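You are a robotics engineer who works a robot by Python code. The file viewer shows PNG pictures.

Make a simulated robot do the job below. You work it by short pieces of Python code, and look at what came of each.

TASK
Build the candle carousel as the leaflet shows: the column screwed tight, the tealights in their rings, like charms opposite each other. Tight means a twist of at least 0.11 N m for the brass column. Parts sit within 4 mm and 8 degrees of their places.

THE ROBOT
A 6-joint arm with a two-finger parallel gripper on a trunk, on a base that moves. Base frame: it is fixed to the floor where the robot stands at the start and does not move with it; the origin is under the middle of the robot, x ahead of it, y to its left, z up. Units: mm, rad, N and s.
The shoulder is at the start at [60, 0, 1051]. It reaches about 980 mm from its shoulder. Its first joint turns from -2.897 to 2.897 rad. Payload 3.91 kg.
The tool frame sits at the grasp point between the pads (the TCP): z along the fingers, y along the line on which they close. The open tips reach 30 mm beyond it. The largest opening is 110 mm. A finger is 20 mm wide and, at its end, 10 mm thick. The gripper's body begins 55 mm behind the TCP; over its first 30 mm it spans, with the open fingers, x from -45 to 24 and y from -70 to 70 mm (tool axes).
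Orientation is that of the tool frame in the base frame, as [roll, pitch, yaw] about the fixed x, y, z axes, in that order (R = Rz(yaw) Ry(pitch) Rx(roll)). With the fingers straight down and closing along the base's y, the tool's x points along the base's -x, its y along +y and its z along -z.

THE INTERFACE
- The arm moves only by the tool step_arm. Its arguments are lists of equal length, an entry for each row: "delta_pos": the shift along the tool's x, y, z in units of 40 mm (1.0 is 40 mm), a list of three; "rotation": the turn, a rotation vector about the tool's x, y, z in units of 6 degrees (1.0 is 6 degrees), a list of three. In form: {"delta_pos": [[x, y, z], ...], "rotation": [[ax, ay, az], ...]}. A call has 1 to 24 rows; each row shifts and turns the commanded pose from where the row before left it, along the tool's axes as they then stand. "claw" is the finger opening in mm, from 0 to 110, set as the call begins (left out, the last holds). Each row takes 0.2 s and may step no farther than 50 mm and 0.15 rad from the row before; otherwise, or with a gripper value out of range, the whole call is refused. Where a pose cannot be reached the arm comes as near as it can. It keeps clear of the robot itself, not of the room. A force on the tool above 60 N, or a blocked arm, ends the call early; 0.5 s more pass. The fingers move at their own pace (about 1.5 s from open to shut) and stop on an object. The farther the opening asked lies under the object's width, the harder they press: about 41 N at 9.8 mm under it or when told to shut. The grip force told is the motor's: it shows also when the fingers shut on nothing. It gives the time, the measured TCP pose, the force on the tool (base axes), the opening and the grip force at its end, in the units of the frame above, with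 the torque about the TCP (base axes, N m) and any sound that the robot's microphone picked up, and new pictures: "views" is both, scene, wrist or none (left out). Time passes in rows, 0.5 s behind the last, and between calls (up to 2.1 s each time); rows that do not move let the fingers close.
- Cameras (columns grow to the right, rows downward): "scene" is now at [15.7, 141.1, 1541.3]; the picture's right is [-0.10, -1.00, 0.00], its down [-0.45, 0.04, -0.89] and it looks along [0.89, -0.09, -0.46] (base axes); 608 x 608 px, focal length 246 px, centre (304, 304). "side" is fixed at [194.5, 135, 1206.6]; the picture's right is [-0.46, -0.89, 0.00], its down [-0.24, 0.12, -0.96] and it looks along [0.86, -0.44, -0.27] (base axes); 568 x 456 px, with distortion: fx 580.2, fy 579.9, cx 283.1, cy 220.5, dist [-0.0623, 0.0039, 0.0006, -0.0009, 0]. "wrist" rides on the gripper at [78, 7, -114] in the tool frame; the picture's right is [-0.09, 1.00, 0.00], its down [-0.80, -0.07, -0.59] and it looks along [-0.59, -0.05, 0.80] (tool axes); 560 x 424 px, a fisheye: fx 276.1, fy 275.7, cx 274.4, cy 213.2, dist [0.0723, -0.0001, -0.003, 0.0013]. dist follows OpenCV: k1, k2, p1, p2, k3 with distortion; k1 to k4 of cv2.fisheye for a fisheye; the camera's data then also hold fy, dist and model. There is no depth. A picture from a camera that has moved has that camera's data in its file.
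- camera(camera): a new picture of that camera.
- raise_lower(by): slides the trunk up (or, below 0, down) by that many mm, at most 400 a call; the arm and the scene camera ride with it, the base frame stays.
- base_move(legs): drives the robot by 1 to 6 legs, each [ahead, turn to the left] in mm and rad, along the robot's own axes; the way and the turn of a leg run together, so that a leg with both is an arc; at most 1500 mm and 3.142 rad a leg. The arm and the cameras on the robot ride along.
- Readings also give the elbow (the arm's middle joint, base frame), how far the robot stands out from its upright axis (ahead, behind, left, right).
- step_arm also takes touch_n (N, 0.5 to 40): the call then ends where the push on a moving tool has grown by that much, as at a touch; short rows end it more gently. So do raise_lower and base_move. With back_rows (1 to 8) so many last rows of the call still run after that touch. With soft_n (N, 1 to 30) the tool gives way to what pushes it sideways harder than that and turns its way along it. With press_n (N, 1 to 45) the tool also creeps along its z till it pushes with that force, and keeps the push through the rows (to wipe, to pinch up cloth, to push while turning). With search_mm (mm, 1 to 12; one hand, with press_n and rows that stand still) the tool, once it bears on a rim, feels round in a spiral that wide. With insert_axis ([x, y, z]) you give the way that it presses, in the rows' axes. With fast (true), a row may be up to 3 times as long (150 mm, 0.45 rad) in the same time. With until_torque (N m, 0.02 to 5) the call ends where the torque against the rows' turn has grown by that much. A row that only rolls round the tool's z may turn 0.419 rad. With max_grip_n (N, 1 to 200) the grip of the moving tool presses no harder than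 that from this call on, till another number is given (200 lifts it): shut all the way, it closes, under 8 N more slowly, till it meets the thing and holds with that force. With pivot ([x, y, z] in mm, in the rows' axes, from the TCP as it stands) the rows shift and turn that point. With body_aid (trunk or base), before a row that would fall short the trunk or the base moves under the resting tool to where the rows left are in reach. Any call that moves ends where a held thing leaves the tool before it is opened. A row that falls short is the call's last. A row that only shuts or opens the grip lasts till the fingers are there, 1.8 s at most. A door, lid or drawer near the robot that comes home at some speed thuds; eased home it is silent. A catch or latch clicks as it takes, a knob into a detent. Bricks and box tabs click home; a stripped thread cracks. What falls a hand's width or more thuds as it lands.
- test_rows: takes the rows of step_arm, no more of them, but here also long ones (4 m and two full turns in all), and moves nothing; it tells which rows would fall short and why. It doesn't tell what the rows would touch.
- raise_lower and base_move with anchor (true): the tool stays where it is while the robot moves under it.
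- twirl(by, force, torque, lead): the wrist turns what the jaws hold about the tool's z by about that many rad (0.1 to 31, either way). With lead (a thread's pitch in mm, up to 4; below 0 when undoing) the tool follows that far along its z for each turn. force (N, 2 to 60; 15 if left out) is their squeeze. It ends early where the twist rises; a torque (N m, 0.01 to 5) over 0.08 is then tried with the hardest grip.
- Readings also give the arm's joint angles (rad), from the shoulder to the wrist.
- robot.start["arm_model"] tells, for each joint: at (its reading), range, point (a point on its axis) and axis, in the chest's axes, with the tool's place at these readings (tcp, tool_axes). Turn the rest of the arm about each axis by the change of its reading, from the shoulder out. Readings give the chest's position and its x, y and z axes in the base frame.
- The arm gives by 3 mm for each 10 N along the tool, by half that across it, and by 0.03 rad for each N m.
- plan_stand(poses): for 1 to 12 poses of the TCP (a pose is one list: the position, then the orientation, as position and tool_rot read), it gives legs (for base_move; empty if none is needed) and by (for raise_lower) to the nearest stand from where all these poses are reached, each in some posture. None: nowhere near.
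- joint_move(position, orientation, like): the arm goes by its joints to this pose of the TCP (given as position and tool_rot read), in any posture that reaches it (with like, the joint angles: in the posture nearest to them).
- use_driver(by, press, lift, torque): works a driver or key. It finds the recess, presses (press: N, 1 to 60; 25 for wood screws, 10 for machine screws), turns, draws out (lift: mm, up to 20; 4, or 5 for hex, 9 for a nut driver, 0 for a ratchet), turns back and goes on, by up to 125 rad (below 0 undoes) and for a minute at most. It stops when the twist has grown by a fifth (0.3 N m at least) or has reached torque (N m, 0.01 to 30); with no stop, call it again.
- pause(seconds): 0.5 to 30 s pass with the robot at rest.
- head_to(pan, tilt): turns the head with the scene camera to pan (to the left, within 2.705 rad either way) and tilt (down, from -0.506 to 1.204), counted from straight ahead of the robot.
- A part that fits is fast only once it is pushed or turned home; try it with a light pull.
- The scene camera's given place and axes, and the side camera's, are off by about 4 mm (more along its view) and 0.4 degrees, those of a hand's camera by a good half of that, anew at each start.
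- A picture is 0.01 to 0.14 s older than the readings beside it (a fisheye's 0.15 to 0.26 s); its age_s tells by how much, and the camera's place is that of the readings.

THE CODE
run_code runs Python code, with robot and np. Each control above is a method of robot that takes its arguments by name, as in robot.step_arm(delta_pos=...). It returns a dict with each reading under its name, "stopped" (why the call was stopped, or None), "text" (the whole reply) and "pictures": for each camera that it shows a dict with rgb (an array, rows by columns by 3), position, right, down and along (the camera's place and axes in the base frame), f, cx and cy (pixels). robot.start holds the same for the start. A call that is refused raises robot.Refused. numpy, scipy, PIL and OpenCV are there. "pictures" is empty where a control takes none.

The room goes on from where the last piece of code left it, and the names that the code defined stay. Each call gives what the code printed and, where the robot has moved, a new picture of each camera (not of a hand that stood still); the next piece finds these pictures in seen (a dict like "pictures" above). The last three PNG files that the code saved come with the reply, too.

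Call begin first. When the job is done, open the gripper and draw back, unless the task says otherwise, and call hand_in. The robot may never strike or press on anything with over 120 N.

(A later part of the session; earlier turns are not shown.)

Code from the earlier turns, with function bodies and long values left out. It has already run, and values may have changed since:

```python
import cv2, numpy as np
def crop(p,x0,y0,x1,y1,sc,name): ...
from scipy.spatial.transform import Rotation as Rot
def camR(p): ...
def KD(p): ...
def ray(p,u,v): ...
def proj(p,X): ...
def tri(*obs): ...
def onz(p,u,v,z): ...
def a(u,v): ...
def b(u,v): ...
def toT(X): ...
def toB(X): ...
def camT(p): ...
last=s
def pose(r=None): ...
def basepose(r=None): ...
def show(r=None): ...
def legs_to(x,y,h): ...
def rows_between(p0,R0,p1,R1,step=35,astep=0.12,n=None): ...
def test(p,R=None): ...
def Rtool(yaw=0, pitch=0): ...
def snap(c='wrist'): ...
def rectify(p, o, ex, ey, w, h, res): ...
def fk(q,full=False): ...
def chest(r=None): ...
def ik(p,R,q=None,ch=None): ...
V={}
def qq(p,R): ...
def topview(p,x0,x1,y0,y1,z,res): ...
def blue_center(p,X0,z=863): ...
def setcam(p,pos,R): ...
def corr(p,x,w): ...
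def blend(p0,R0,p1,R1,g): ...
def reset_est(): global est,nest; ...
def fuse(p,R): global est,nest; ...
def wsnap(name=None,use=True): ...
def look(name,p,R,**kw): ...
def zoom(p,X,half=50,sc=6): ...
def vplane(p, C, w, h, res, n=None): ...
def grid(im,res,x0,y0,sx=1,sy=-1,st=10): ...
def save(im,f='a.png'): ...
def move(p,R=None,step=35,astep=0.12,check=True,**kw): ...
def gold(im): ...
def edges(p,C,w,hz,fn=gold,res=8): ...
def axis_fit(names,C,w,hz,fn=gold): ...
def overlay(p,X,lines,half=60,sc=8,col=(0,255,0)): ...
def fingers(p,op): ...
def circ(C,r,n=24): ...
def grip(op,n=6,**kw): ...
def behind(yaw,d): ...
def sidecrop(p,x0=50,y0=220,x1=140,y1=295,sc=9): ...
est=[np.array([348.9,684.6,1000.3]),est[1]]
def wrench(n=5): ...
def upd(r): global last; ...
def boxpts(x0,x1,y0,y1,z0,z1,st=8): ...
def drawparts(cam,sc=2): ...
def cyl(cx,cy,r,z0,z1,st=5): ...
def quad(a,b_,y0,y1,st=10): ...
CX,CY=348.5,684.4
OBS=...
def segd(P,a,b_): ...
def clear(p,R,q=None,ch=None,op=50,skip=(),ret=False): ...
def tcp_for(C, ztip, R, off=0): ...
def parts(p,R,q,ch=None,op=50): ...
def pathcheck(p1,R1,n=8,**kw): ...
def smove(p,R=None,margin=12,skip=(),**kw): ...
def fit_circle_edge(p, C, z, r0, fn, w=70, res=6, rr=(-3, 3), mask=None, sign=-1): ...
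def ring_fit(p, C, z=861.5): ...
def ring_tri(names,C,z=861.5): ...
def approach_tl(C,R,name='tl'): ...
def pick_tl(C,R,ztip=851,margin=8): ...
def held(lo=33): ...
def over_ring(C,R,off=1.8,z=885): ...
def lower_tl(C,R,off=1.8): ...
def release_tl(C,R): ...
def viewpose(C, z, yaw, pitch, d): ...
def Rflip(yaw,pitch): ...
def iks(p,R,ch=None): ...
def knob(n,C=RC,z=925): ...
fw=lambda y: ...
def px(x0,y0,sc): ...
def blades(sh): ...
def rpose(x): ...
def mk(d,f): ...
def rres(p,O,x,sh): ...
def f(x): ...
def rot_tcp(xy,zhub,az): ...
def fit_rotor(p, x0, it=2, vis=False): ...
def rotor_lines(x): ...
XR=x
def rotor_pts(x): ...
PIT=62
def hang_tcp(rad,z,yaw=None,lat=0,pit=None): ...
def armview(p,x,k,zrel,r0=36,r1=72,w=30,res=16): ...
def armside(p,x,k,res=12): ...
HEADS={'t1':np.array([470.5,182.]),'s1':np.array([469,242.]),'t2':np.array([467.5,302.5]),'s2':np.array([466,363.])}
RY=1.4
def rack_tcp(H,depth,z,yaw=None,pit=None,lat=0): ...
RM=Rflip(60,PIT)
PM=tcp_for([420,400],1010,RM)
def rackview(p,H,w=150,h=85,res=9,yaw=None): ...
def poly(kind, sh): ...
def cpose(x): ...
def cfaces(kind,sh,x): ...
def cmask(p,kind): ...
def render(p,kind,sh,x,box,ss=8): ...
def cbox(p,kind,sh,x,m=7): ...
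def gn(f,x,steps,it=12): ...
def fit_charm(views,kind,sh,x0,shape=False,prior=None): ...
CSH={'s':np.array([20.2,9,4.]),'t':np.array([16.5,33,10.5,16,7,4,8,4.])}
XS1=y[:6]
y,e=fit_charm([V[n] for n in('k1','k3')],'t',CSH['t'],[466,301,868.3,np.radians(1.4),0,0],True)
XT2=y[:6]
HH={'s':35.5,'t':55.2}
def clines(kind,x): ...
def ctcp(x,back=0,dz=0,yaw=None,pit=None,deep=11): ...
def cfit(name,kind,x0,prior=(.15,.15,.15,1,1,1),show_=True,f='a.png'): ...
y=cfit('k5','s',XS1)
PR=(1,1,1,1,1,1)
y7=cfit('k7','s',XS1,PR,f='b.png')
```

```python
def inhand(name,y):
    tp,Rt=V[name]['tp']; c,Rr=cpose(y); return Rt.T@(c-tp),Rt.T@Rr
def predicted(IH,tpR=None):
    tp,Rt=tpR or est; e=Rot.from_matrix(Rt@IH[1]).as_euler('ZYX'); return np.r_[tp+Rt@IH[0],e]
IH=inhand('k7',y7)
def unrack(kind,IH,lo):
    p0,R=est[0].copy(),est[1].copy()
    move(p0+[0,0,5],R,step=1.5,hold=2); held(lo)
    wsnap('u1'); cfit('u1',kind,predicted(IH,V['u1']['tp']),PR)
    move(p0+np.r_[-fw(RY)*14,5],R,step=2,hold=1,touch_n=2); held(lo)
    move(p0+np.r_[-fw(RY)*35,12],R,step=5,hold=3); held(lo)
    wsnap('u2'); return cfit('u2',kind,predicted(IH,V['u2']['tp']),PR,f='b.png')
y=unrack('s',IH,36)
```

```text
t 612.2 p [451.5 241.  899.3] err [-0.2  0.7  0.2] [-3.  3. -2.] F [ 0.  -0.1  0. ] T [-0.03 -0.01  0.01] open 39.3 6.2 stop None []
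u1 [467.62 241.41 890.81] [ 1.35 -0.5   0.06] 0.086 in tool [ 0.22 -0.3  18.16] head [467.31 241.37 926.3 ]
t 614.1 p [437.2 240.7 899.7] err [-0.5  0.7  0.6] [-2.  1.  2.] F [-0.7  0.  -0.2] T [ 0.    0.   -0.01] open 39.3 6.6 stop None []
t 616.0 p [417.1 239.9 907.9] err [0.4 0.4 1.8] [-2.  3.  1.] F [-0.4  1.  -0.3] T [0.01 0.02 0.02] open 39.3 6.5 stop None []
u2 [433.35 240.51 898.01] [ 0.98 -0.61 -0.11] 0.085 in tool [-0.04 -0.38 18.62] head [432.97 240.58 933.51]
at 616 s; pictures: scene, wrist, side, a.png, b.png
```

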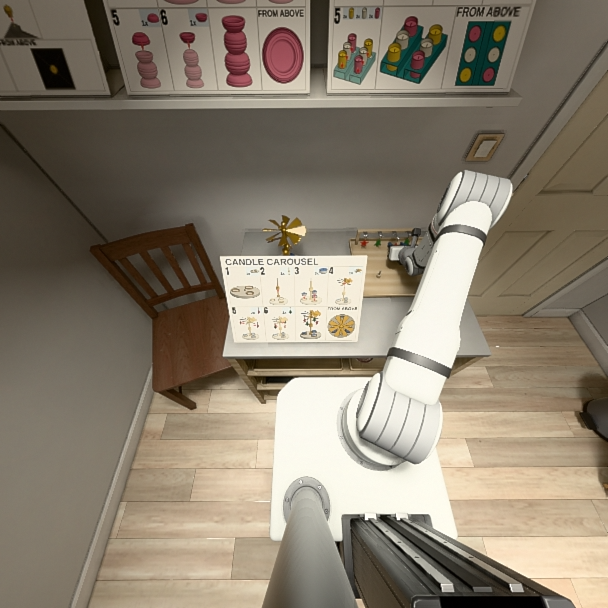

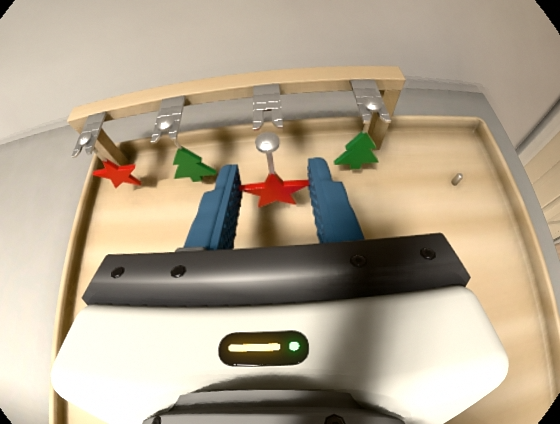

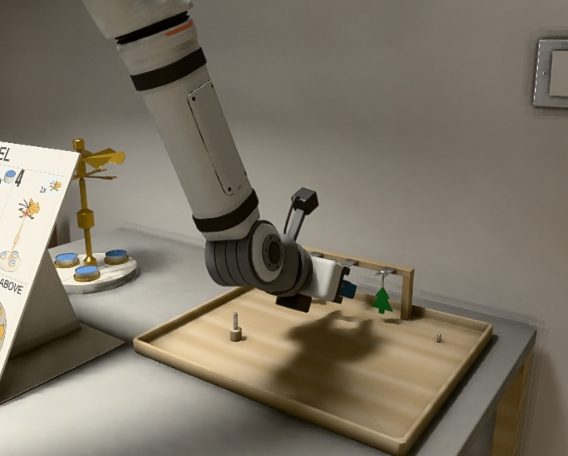

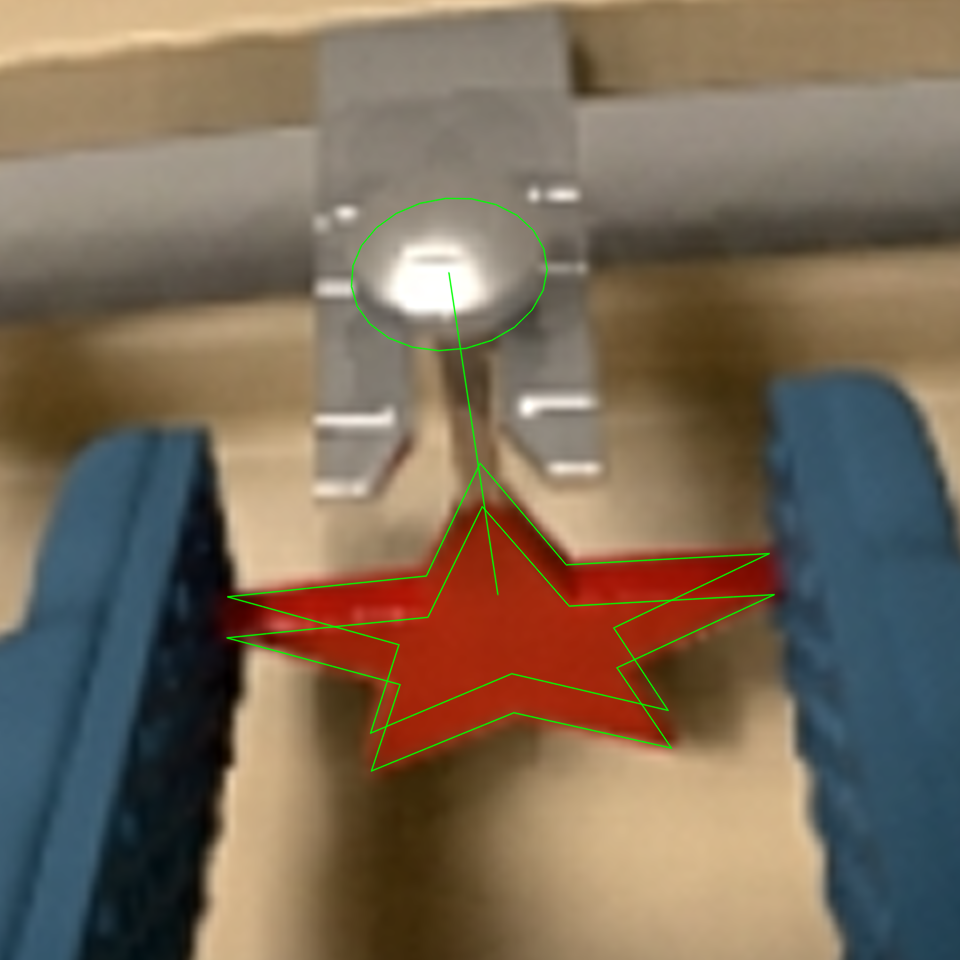

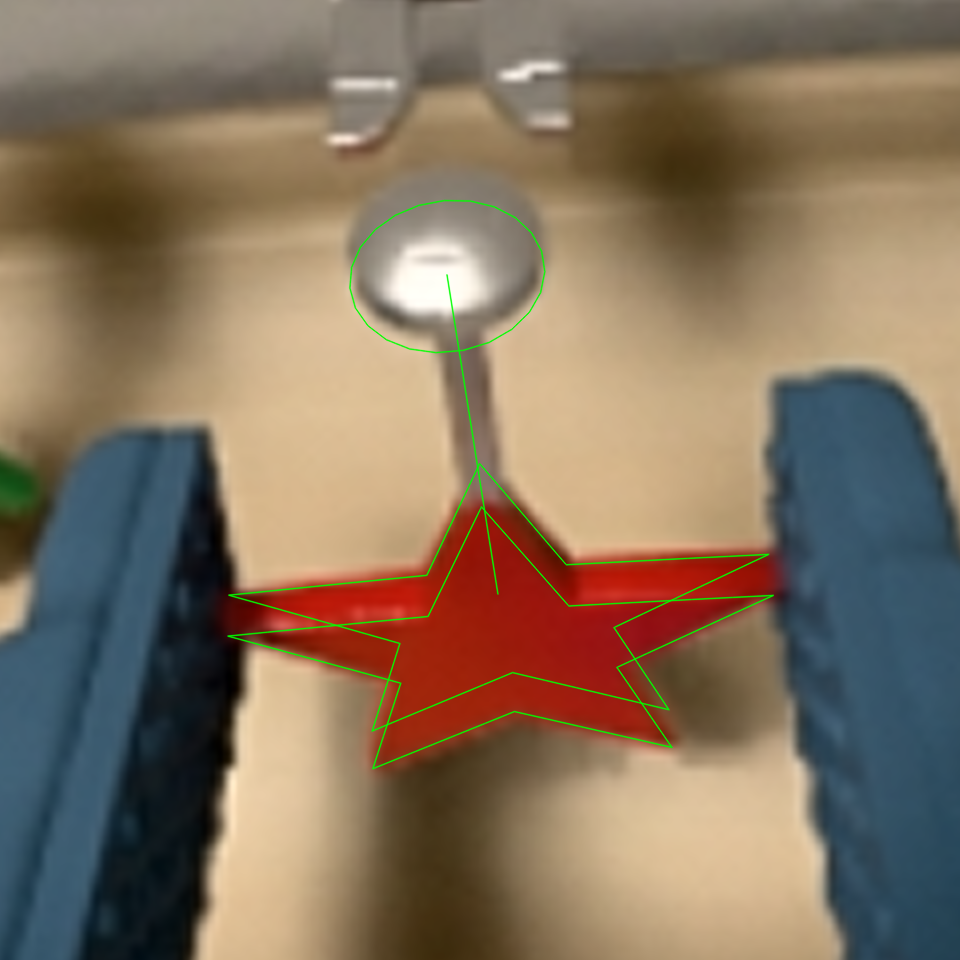

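```python
IH=inhand('k7',y7); IHs=(np.array([0.1,-0.33,18.6]),IH[1]); del OBS['s1']
def refview(name,IH,dz,res=16,w=30):
    # flattened view at height dz over the charm's origin; the stem's axis is at r=52
    tp,Rt=V[name]['tp']; c=tp+Rt@IH[0]; z=Rt[:,2].copy(); z[2]=0; er=-z/np.linalg.norm(z); el=np.cross([0,0,1],er)
    return grid(rectify(V[name],c+[0,0,dz]+er*(36-52)-el*w/2,el,er,w,36,res),res,-w/2,36,1,1,5)
def hang_pose(IH,xr,k,r,zrel,lat=0):
    # TCP pose that puts the charm's origin at radius r on arm k, zrel from the blade plane
    c,Rr=rpose(xr); az=xr[5]+k*np.pi/2+np.radians(0.45); Rk=Rr@Rot.from_euler('z',k*90+0.45,degrees=True).as_matrix()
    R=Rflip(np.degrees(az)-180,PIT); seat=c+Rk@[r,lat,-28.5]
    return seat+[0,0,zrel]-R@IH[0],R
def to_rotor(lo):
    p,R=est; smove(p+np.r_[-fw(RY)*15,60],R,step=20,margin=8); held(lo)
    smove(PM,RM,step=25,astep=0.1); held(lo)
    smove(*hang_tcp(135,1000),step=25,astep=0.1); held(lo)
to_rotor(36)
XRn=np.array([348.5,684.0,1051,0,0,XR[5]]); K=1
smove(*hang_pose(IHs,XRn,K,80,-35+5),step=12,hold=3,margin=8); held(36)
wsnap('h1'); y=cfit('h1','s',predicted(IHs,V['h1']['tp']),PR)
x,k,e=fit_rotor(V['h1'],XRn); print(x[:3],np.degrees(x[3:]),k,e)
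save(np.hstack([refview('k7',IHs,35),refview('u1',IHs,30),refview('u2',IHs,23),armview(V['h1'],x,K,-28.5)]),'b.png')
```

```text
clr {'rack': (16, 'f2'), 'post': (28, 'body'), 't1': (26, 'f1'), 't2': (26, 'f2')}
t 617.4 p [401.6 239.1 967.5] err [-0.3 -0.2  1. ] [-1.  2.  0.] F [-0.5 -1.3  0.3] T [ 0.01 -0.   -0.01] open 39.3 6.2 stop None []
  clr {'rack': (37, 'f1')}
t 620.0 p [ 407.5  378.1 1023.8] err [ 0.8  1.  -0.3] [-4.  1.  1.] F [0.5 0.6 0.3] T [ 0.04 -0.04  0.01] open 39.3 6.4 stop None []
t 622.7 p [ 402.9  532.5 1014.7] err [0.4 0.3 0.6] [ 2. -5.  1.] F [ 0.4 -0.   0.6] T [-0.03 -0.03  0.01] open 39.3 6.3 stop None []
  clr {'rotor': (24, 'f2')}
t 624.6 p [ 381.9  594.  1001.5] err [0.1 0.6 0.4] [ 2. -3.  4.] F [0.6 0.  0.9] T [-0.   -0.01 -0.03] open 39.3 5.9 stop None []
h1 [375.22 610.11 990.65] [109.36  -5.59  -1.03] 0.168 in tool [-1.03 -0.42 20.07] head [ 375.77  606.64 1025.98]
[ 348.05  683.23 1052.04] [  0.45   0.14 199.73] 61 0.35
at 625 s; pictures: scene, wrist, side, a.png, b.png
```

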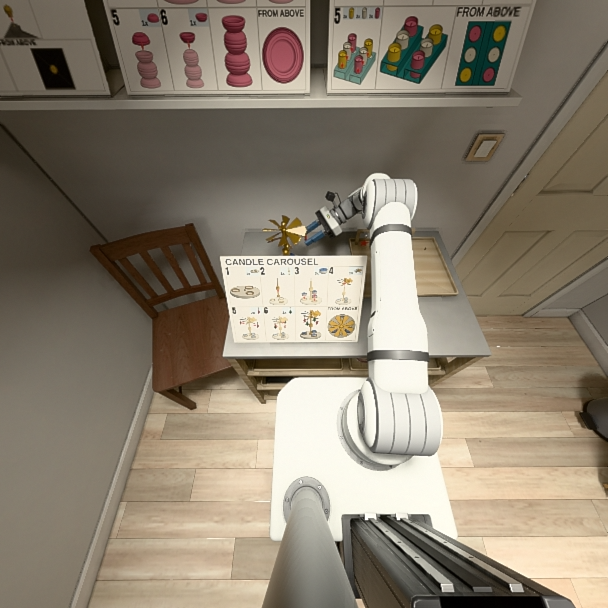

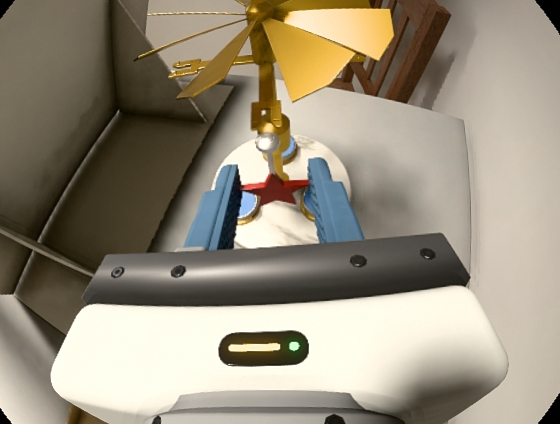

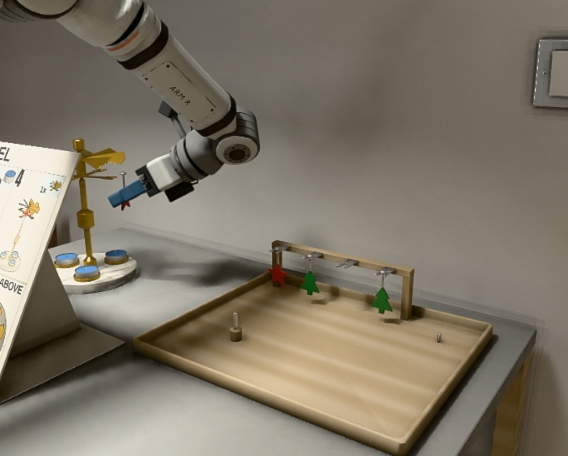

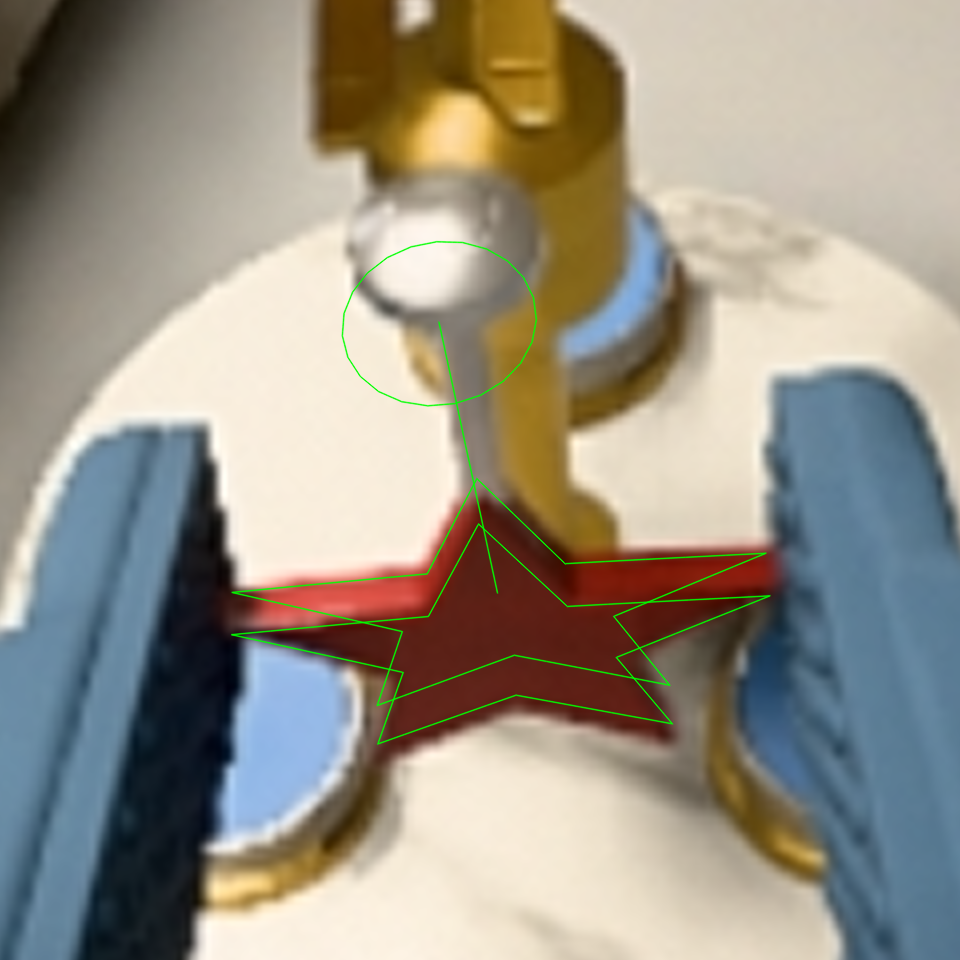

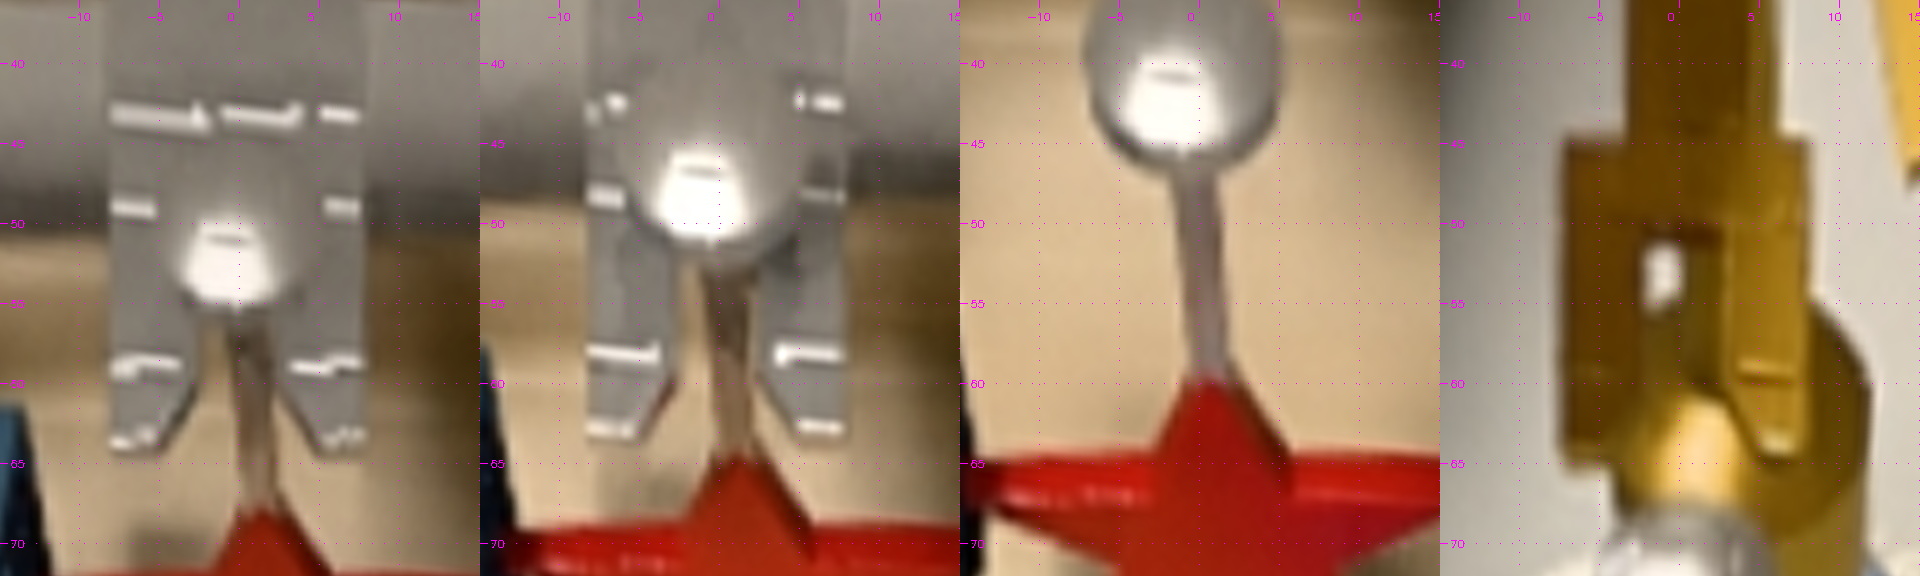

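```python
def refview(name,IH,dz,r=52,res=16,w=30,r0=36,h=44):
    tp,Rt=V[name]['tp']; c=tp+Rt@IH[0]; z=Rt[:,2].copy(); z[2]=0; er=-z/np.linalg.norm(z); el=np.cross([0,0,1],er)
    im=grid(rectify(V[name],c+[0,0,dz]+er*(r0-r)-el*w/2,el,er,w,h,res),res,-w/2,r0,1,1,5)
    for a,b_ in(((-7.8,44),(-7.8,64)),((7.8,44),(7.8,64)),((-7.8,59),(-3,59)),((7.8,59),(3,59)),((-2.4,49),(-2.4,60)),((2.4,49),(2.4,60))):
        cv2.line(im,*[(int((q[0]+w/2)*res),int((q[1]-r0)*res)) for q in(a,b_)],(0,255,0),1)
    return im
def sidefork(p=None): return sidecrop(p or snap('side'),75,150,150,225,9)
XRn[:3]=[348.4,683.7,1051.2]; XRn[5]=np.radians(199.7)
move(*hang_pose(IHs,XRn,K,69,-35+5),step=4,hold=3); held(36); wsnap('h2')
x,k,e=fit_rotor(V['h2'],XRn); print(x[:3],np.degrees(x[3:]),k,e)
save(np.hstack([refview('u1',IHs,30),refview('h1',IHs,30,80),refview('h2',IHs,30,69)])); save(sidefork(),'b.png')
```

```text
t 625.9 p [ 377.7  603.2 1001.3] err [-0.4 -0.4 -0. ] [ 2. -3. -0.] F [-1.4  0.5  0.7] T [-0.01  0.03 -0.02] open 39.3 6.5 stop None []
[ 348.73  682.75 1051.74] [  0.     0.02 199.91] 63 0.24
at 626 s; pictures: scene, wrist, side, a.png, b.png
```

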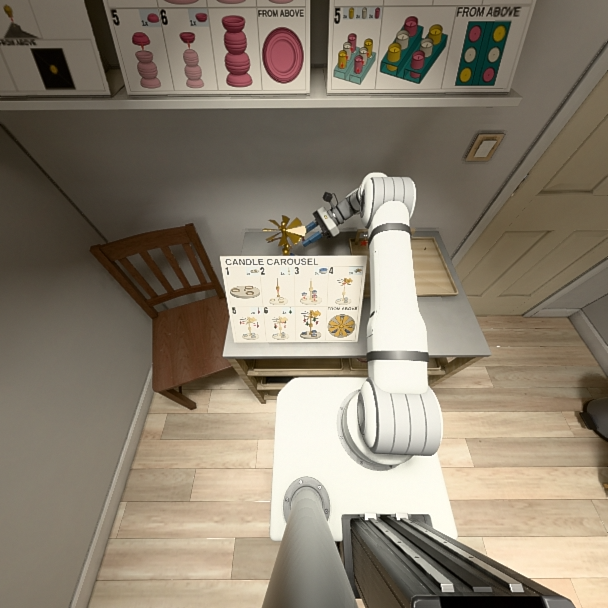

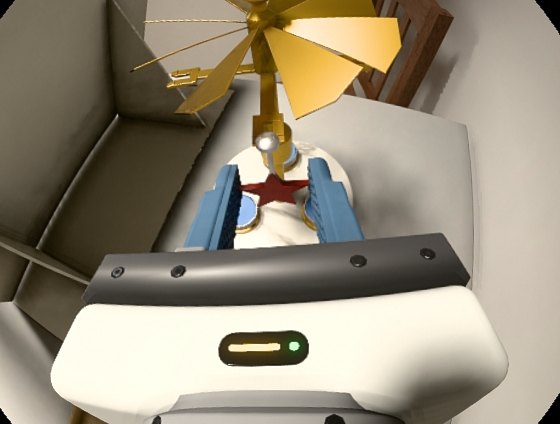

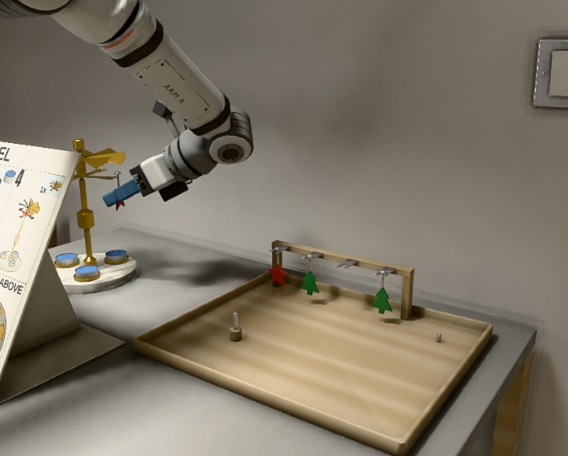

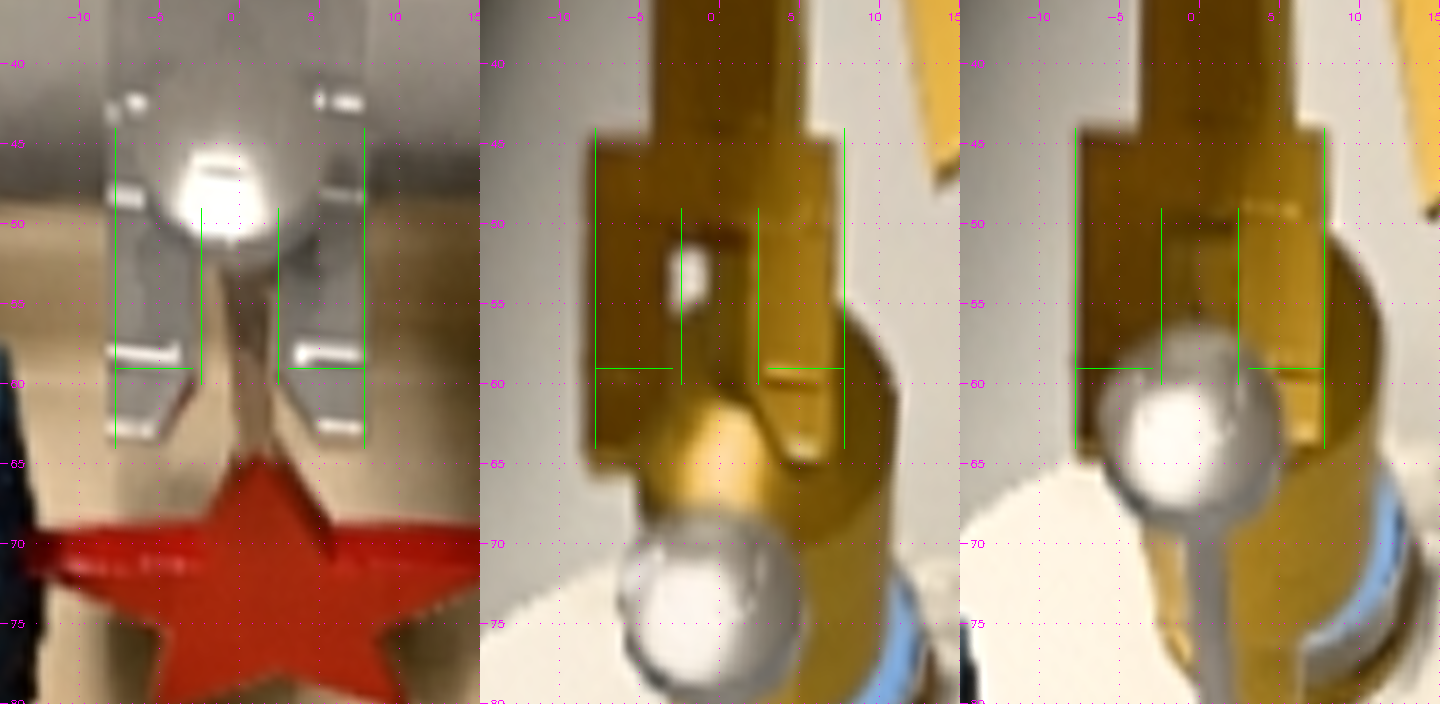

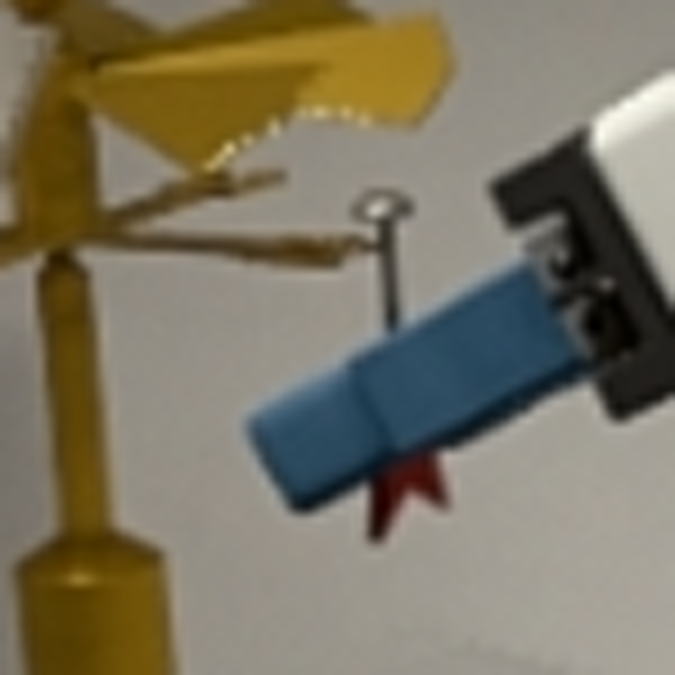

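```python
def slide(dr,dz=0,dl=0,step=1.5,hold=3):
    p,R=est; z=R[:,2].copy(); z[2]=0; er=-z/np.linalg.norm(z); el=np.cross([0,0,1],er)
    return move(p+er*dr+el*dl+[0,0,dz],R,step=step,hold=hold)
slide(-16.5); held(36); wsnap('h3'); s3=sidefork()
x,k,e=fit_rotor(V['h3'],XRn); print(x[:3],np.degrees(x[3:]),k,e)
slide(0,-3.5,step=0.8); held(36); wsnap('h4'); s4=sidefork()
x,k,e=fit_rotor(V['h4'],XRn); print(x[:3],np.degrees(x[3:]),k,e)
save(np.hstack([refview('k7',IHs,35),refview('h3',IHs,30,52.5),refview('h4',IHs,33.5,52.5)])); save(np.hstack([s3,s4]),'b.png')
```

```text
t 629.0 p [ 372.1  619.5 1001.2] err [-0.5  0.7 -0.1] [ 1. -2.  1.] F [-0.  -0.3  0.9] T [ 0.02 -0.01 -0.02] open 39.3 6.2 stop None []
[ 348.35  685.05 1051.  ] [  0.22  -0.51 199.39] 69 0.3
t 630.7 p [372.7 618.4 997.6] err [ 0.3 -0.5 -0.1] [ 1. -1. -0.] F [ 0.1 -0.  -0.1] T [-0.01 -0.02  0.01] open 39.3 6.5 stop None []
[ 349.07  684.38 1050.27] [  0.16  -0.44 199.43] 63 0.32
at 631 s; pictures: scene, wrist, side, a.png, b.png
```

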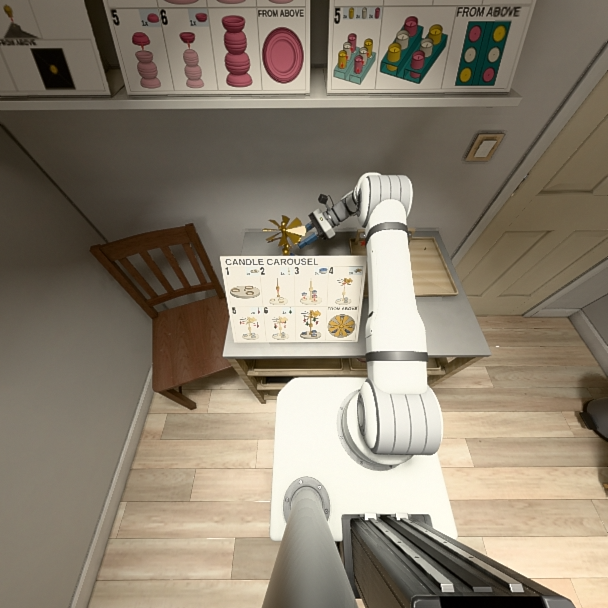

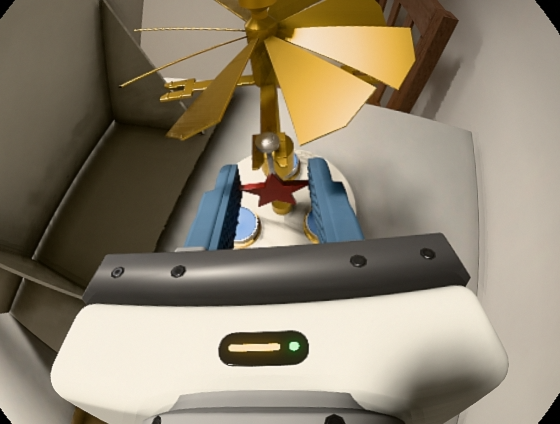

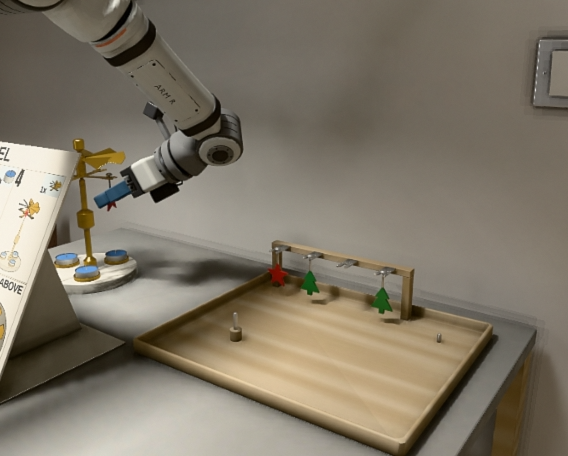

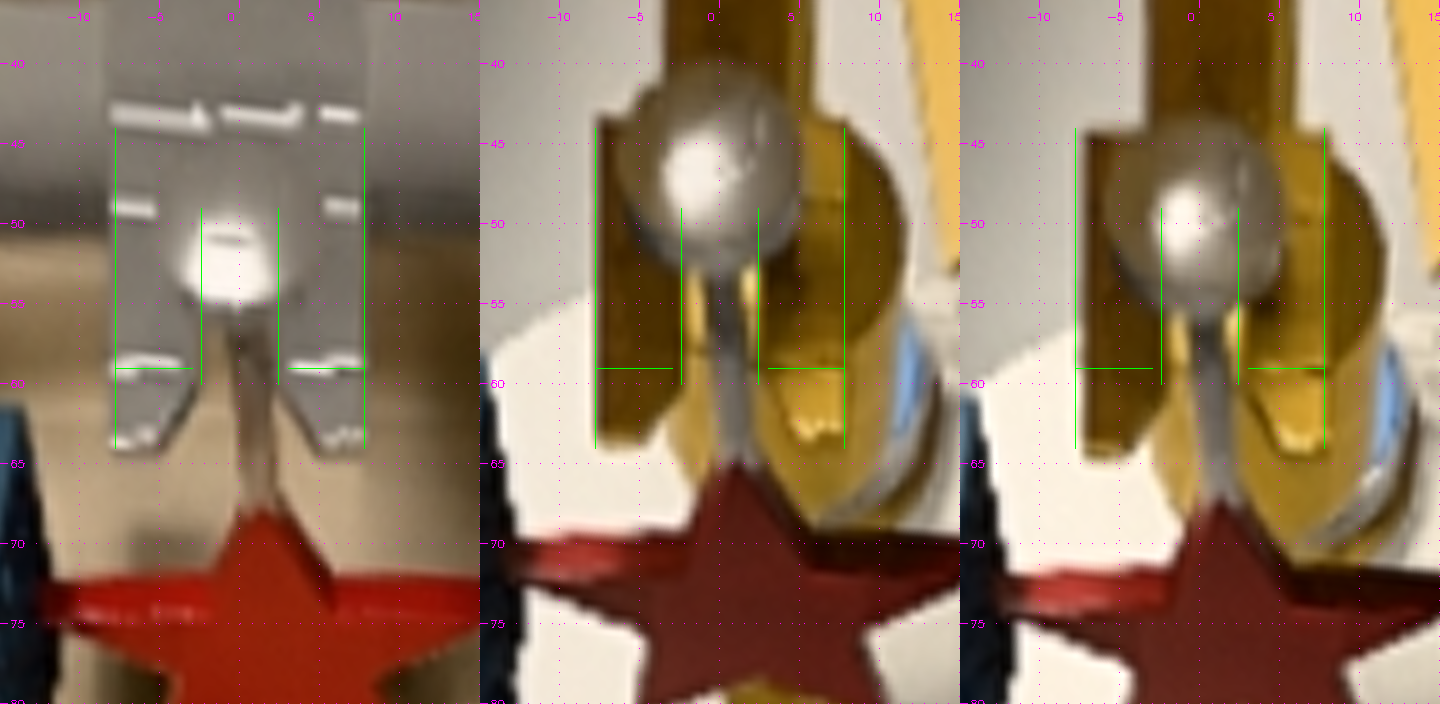

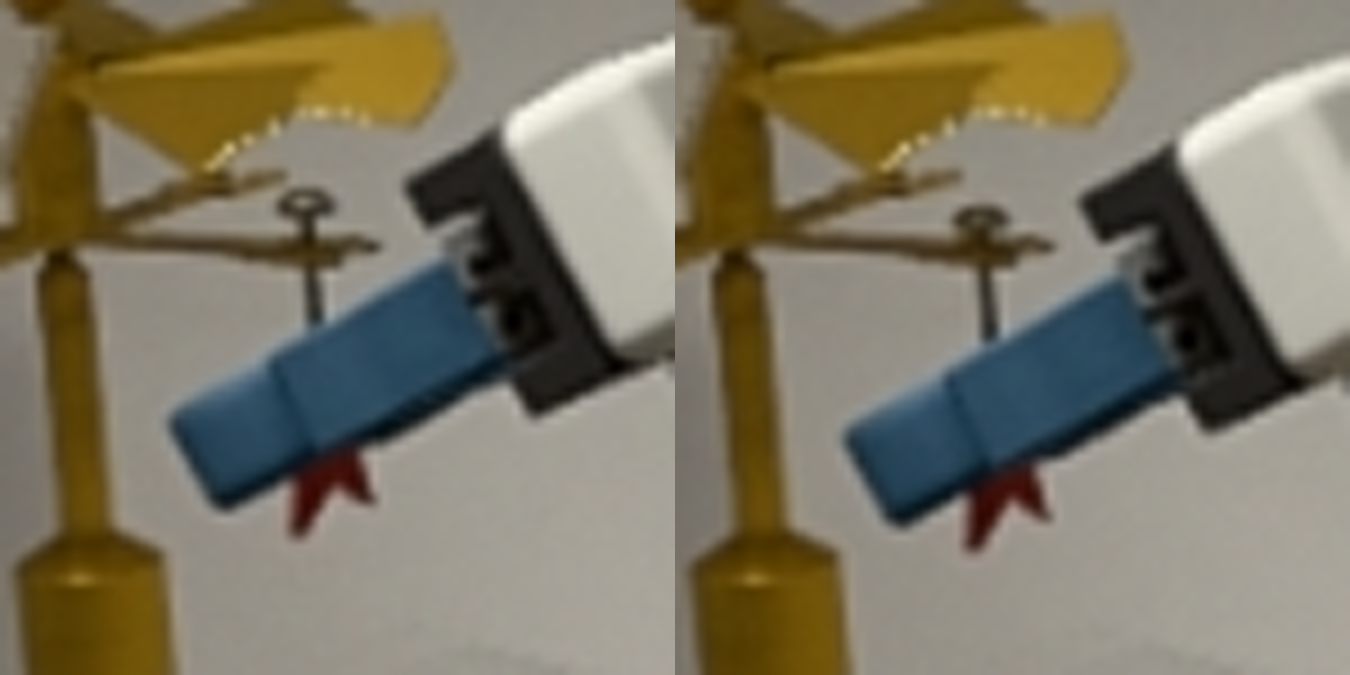

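```python
slide(0,-1.6,0.3,step=0.8); held(36); wsnap('h5'); s5=sidefork()
grip(47,8,max_grip_n=4); wsnap('h6'); s6=sidefork()
slide(30,-3,step=4); upd(robot.pause(seconds=2)); wsnap('h7'); s7=sidefork()
for n in('h5','h6','h7'):
    x,k,e=fit_rotor(V[n],XRn); print(x[:3],np.degrees(x[3:]),k,e)
save(np.hstack([refview('h5',IHs,35,52.5),refview('h6',IHs,35,52.5),refview('h7',IHs,38,82.5)])); save(np.hstack([s5,s6,s7])[:,:1900],'b.png')
```

```text
t 632.0 p [373.7 619.  996.5] err [1.  0.2 0.5] [ 1. -1. -0.] F [0.  1.2 0.2] T [ 0.01 -0.04  0.01] open 39.3 6.5 stop None []
grip 47.1 0.0 F [-0.  -0.9 -0.6] T [-0.01 -0.    0.01] None [374.  619.  996.2]
t 636.5 p [383.3 590.2 993.7] err [ 0.  -0.5  1. ] [ 0. -1.  0.] F [-0.  -0.2  0. ] T [-0.02 -0.01  0.  ] open 47.1 0.0 stop None []
[ 348.76  684.1  1050.7 ] [ -0.29  -0.44 199.43] 60 0.25
[ 348.88  684.69 1049.98] [  2.4   -0.33 199.38] 65 0.29
[ 348.97  684.35 1051.26] [  3.99   1.13 199.17] 44 0.36
at 639 s; pictures: scene, wrist, side, a.png, b.png
```

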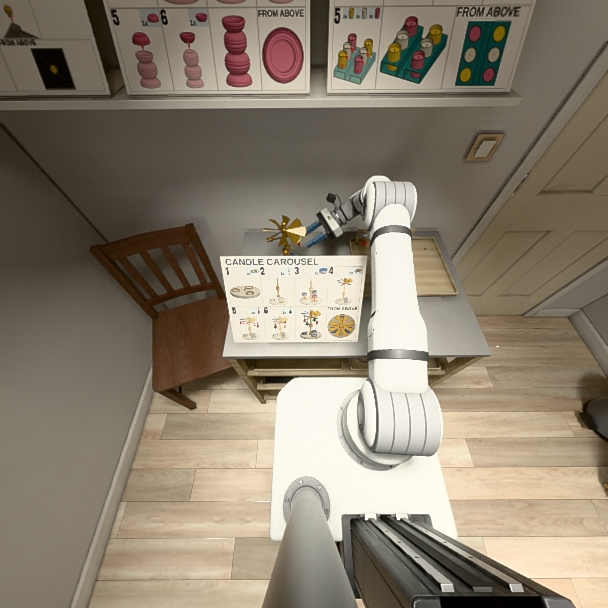

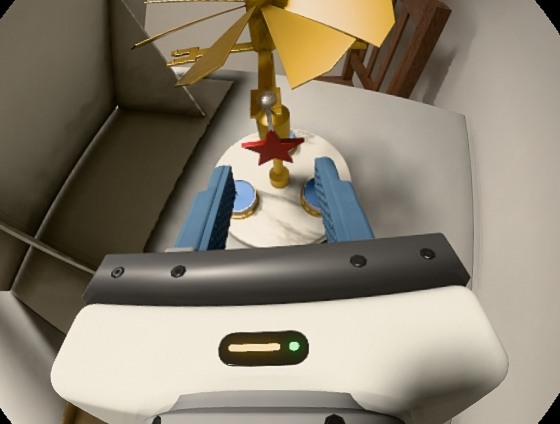

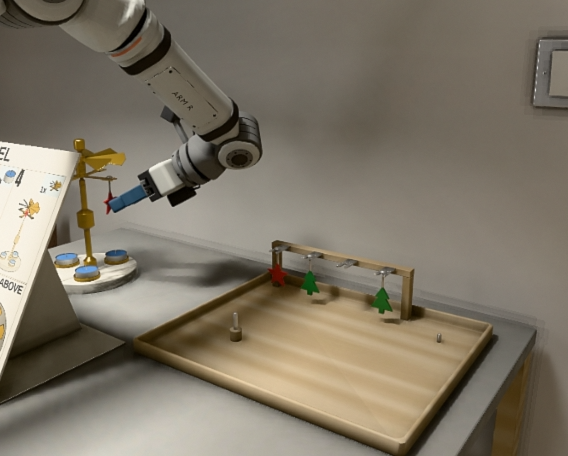

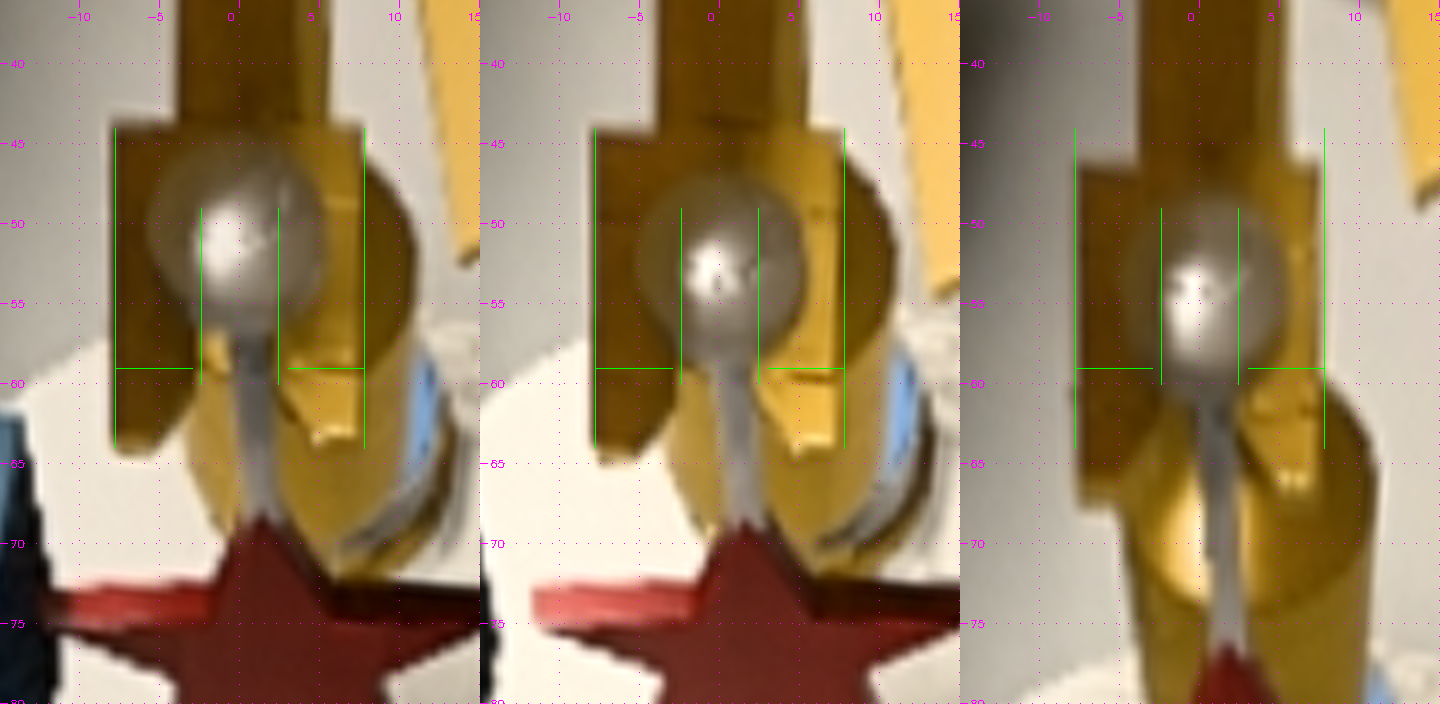

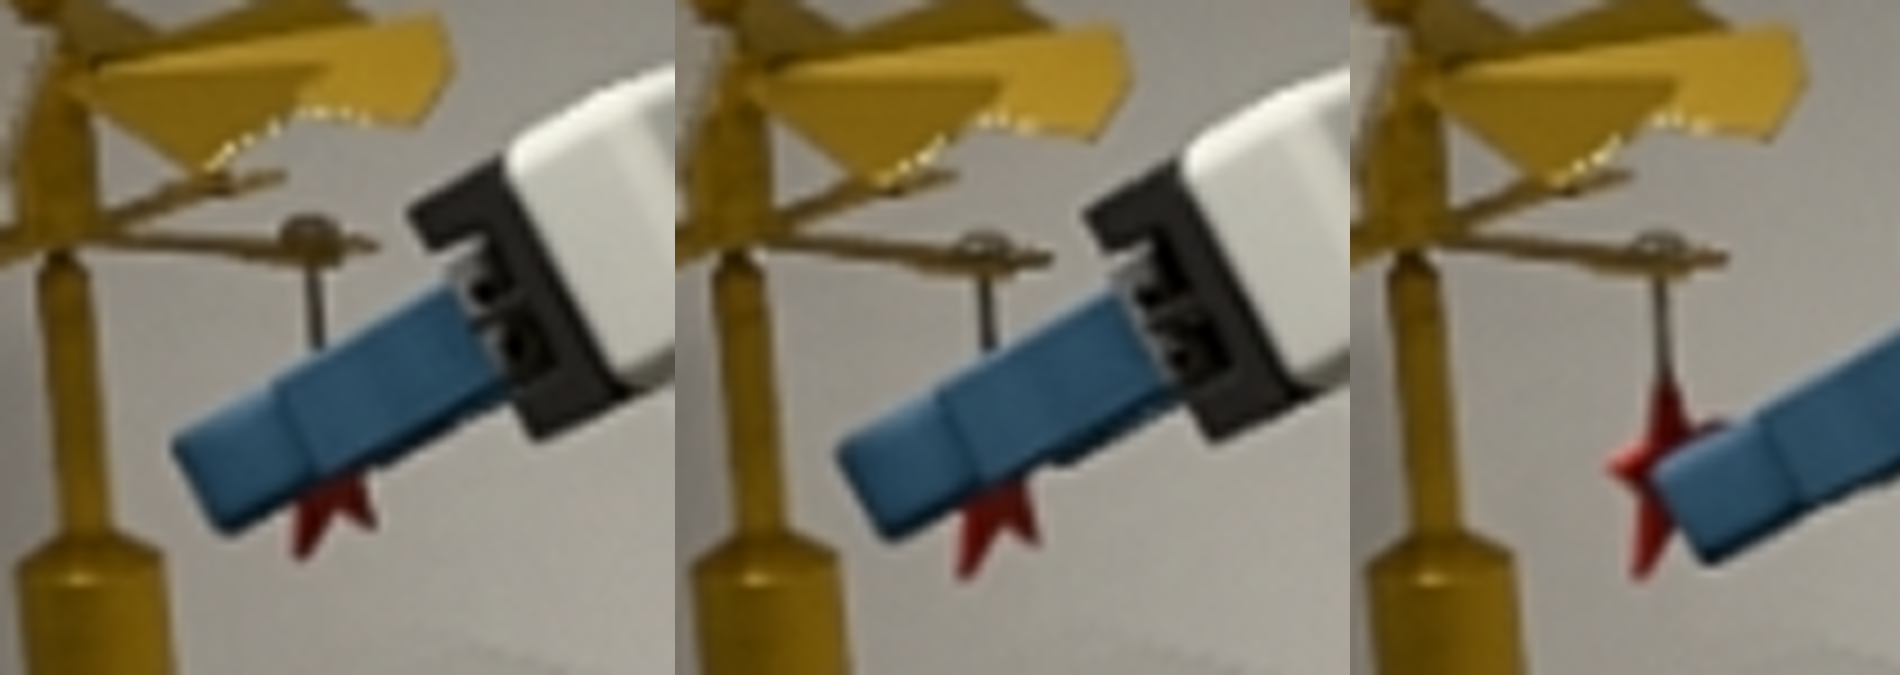

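```python
def to_knob(yaw=-90):
    smove(*hang_tcp(135,1005),step=20)
    smove([360,540,1085],Rtool(-80,-25),claw=34,max_grip_n=200)
    smove([CX-1,560,1100],Rtool(yaw,0))
    smove([CX,CY-45,1100],Rtool(yaw,0),step=15,hold=3,margin=2); wsnap('n1')
def rfit(n,x0=None):
    x0=XRn if x0 is None else x0
    x,k,e=fit_rotor(V[n],x0); x,k,e=fit_rotor(V[n],np.r_[x0[:3],x[3:]]); c,Rr=rpose(x); print(n,x[:3],np.degrees(x[3:]),k,e,'knob',c+Rr[:,2]*24); return x
XRn[3:5]=np.radians([2.5,0.8])
OBS['rotor']=rotor_pts(XRn)
OBS['hung']=cyl(CX,CY,57,962,1026,6)
to_knob()
x=rfit('n1'); save(overlay(V['n1'],x[:3],rotor_lines(x)+[circ(x[:3]+rpose(x)[1][:,2]*31,9)],120,5))
```

```text
clr {'rotor': (33, 'f2'), 'hung': (23, 'f2')}
t 640.0 p [ 401.1  531.4 1018.7] err [-1.4 -0.8 -0.4] [ 1. -4. -0.] F [ 0.5 -0.   0.2] T [ 0.    0.01 -0.03] open 47.1 0.1 stop None []
t 641.9 p [ 359.5  541.  1086.3] err [-0.5  1.   1.3] [-1.  0. -0.] F [-0.3  0.  -0.2] T [ 0.   -0.01  0.02] open 34.0 0.1 stop None []
  clr {'shelf': (25, 'j6')}
t 643.2 p [ 348.7  560.8 1101.1] err [1.2 0.8 1.1] [-4.  1. -4.] F [0.9 0.1 0.5] T [-0.02  0.01  0.03] open 34.0 0.1 stop None []
  clr {'shelf': (25, 'j6'), 'rotor': (15, 'f1')}
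t 645.0 p [ 348.6  640.9 1100. ] err [0.1 1.5 0. ] [-4.  3. -2.] F [ 1.2 -0.3  0.8] T [-0.03 -0.02  0.03] open 34.0 0.2 stop None []
n1 [ 348.9   683.71 1051.57] [  2.53   0.84 199.57] 76 0.2 knob [ 349.25  682.65 1075.55]
at 645 s; pictures: scene, wrist, side, a.png
```

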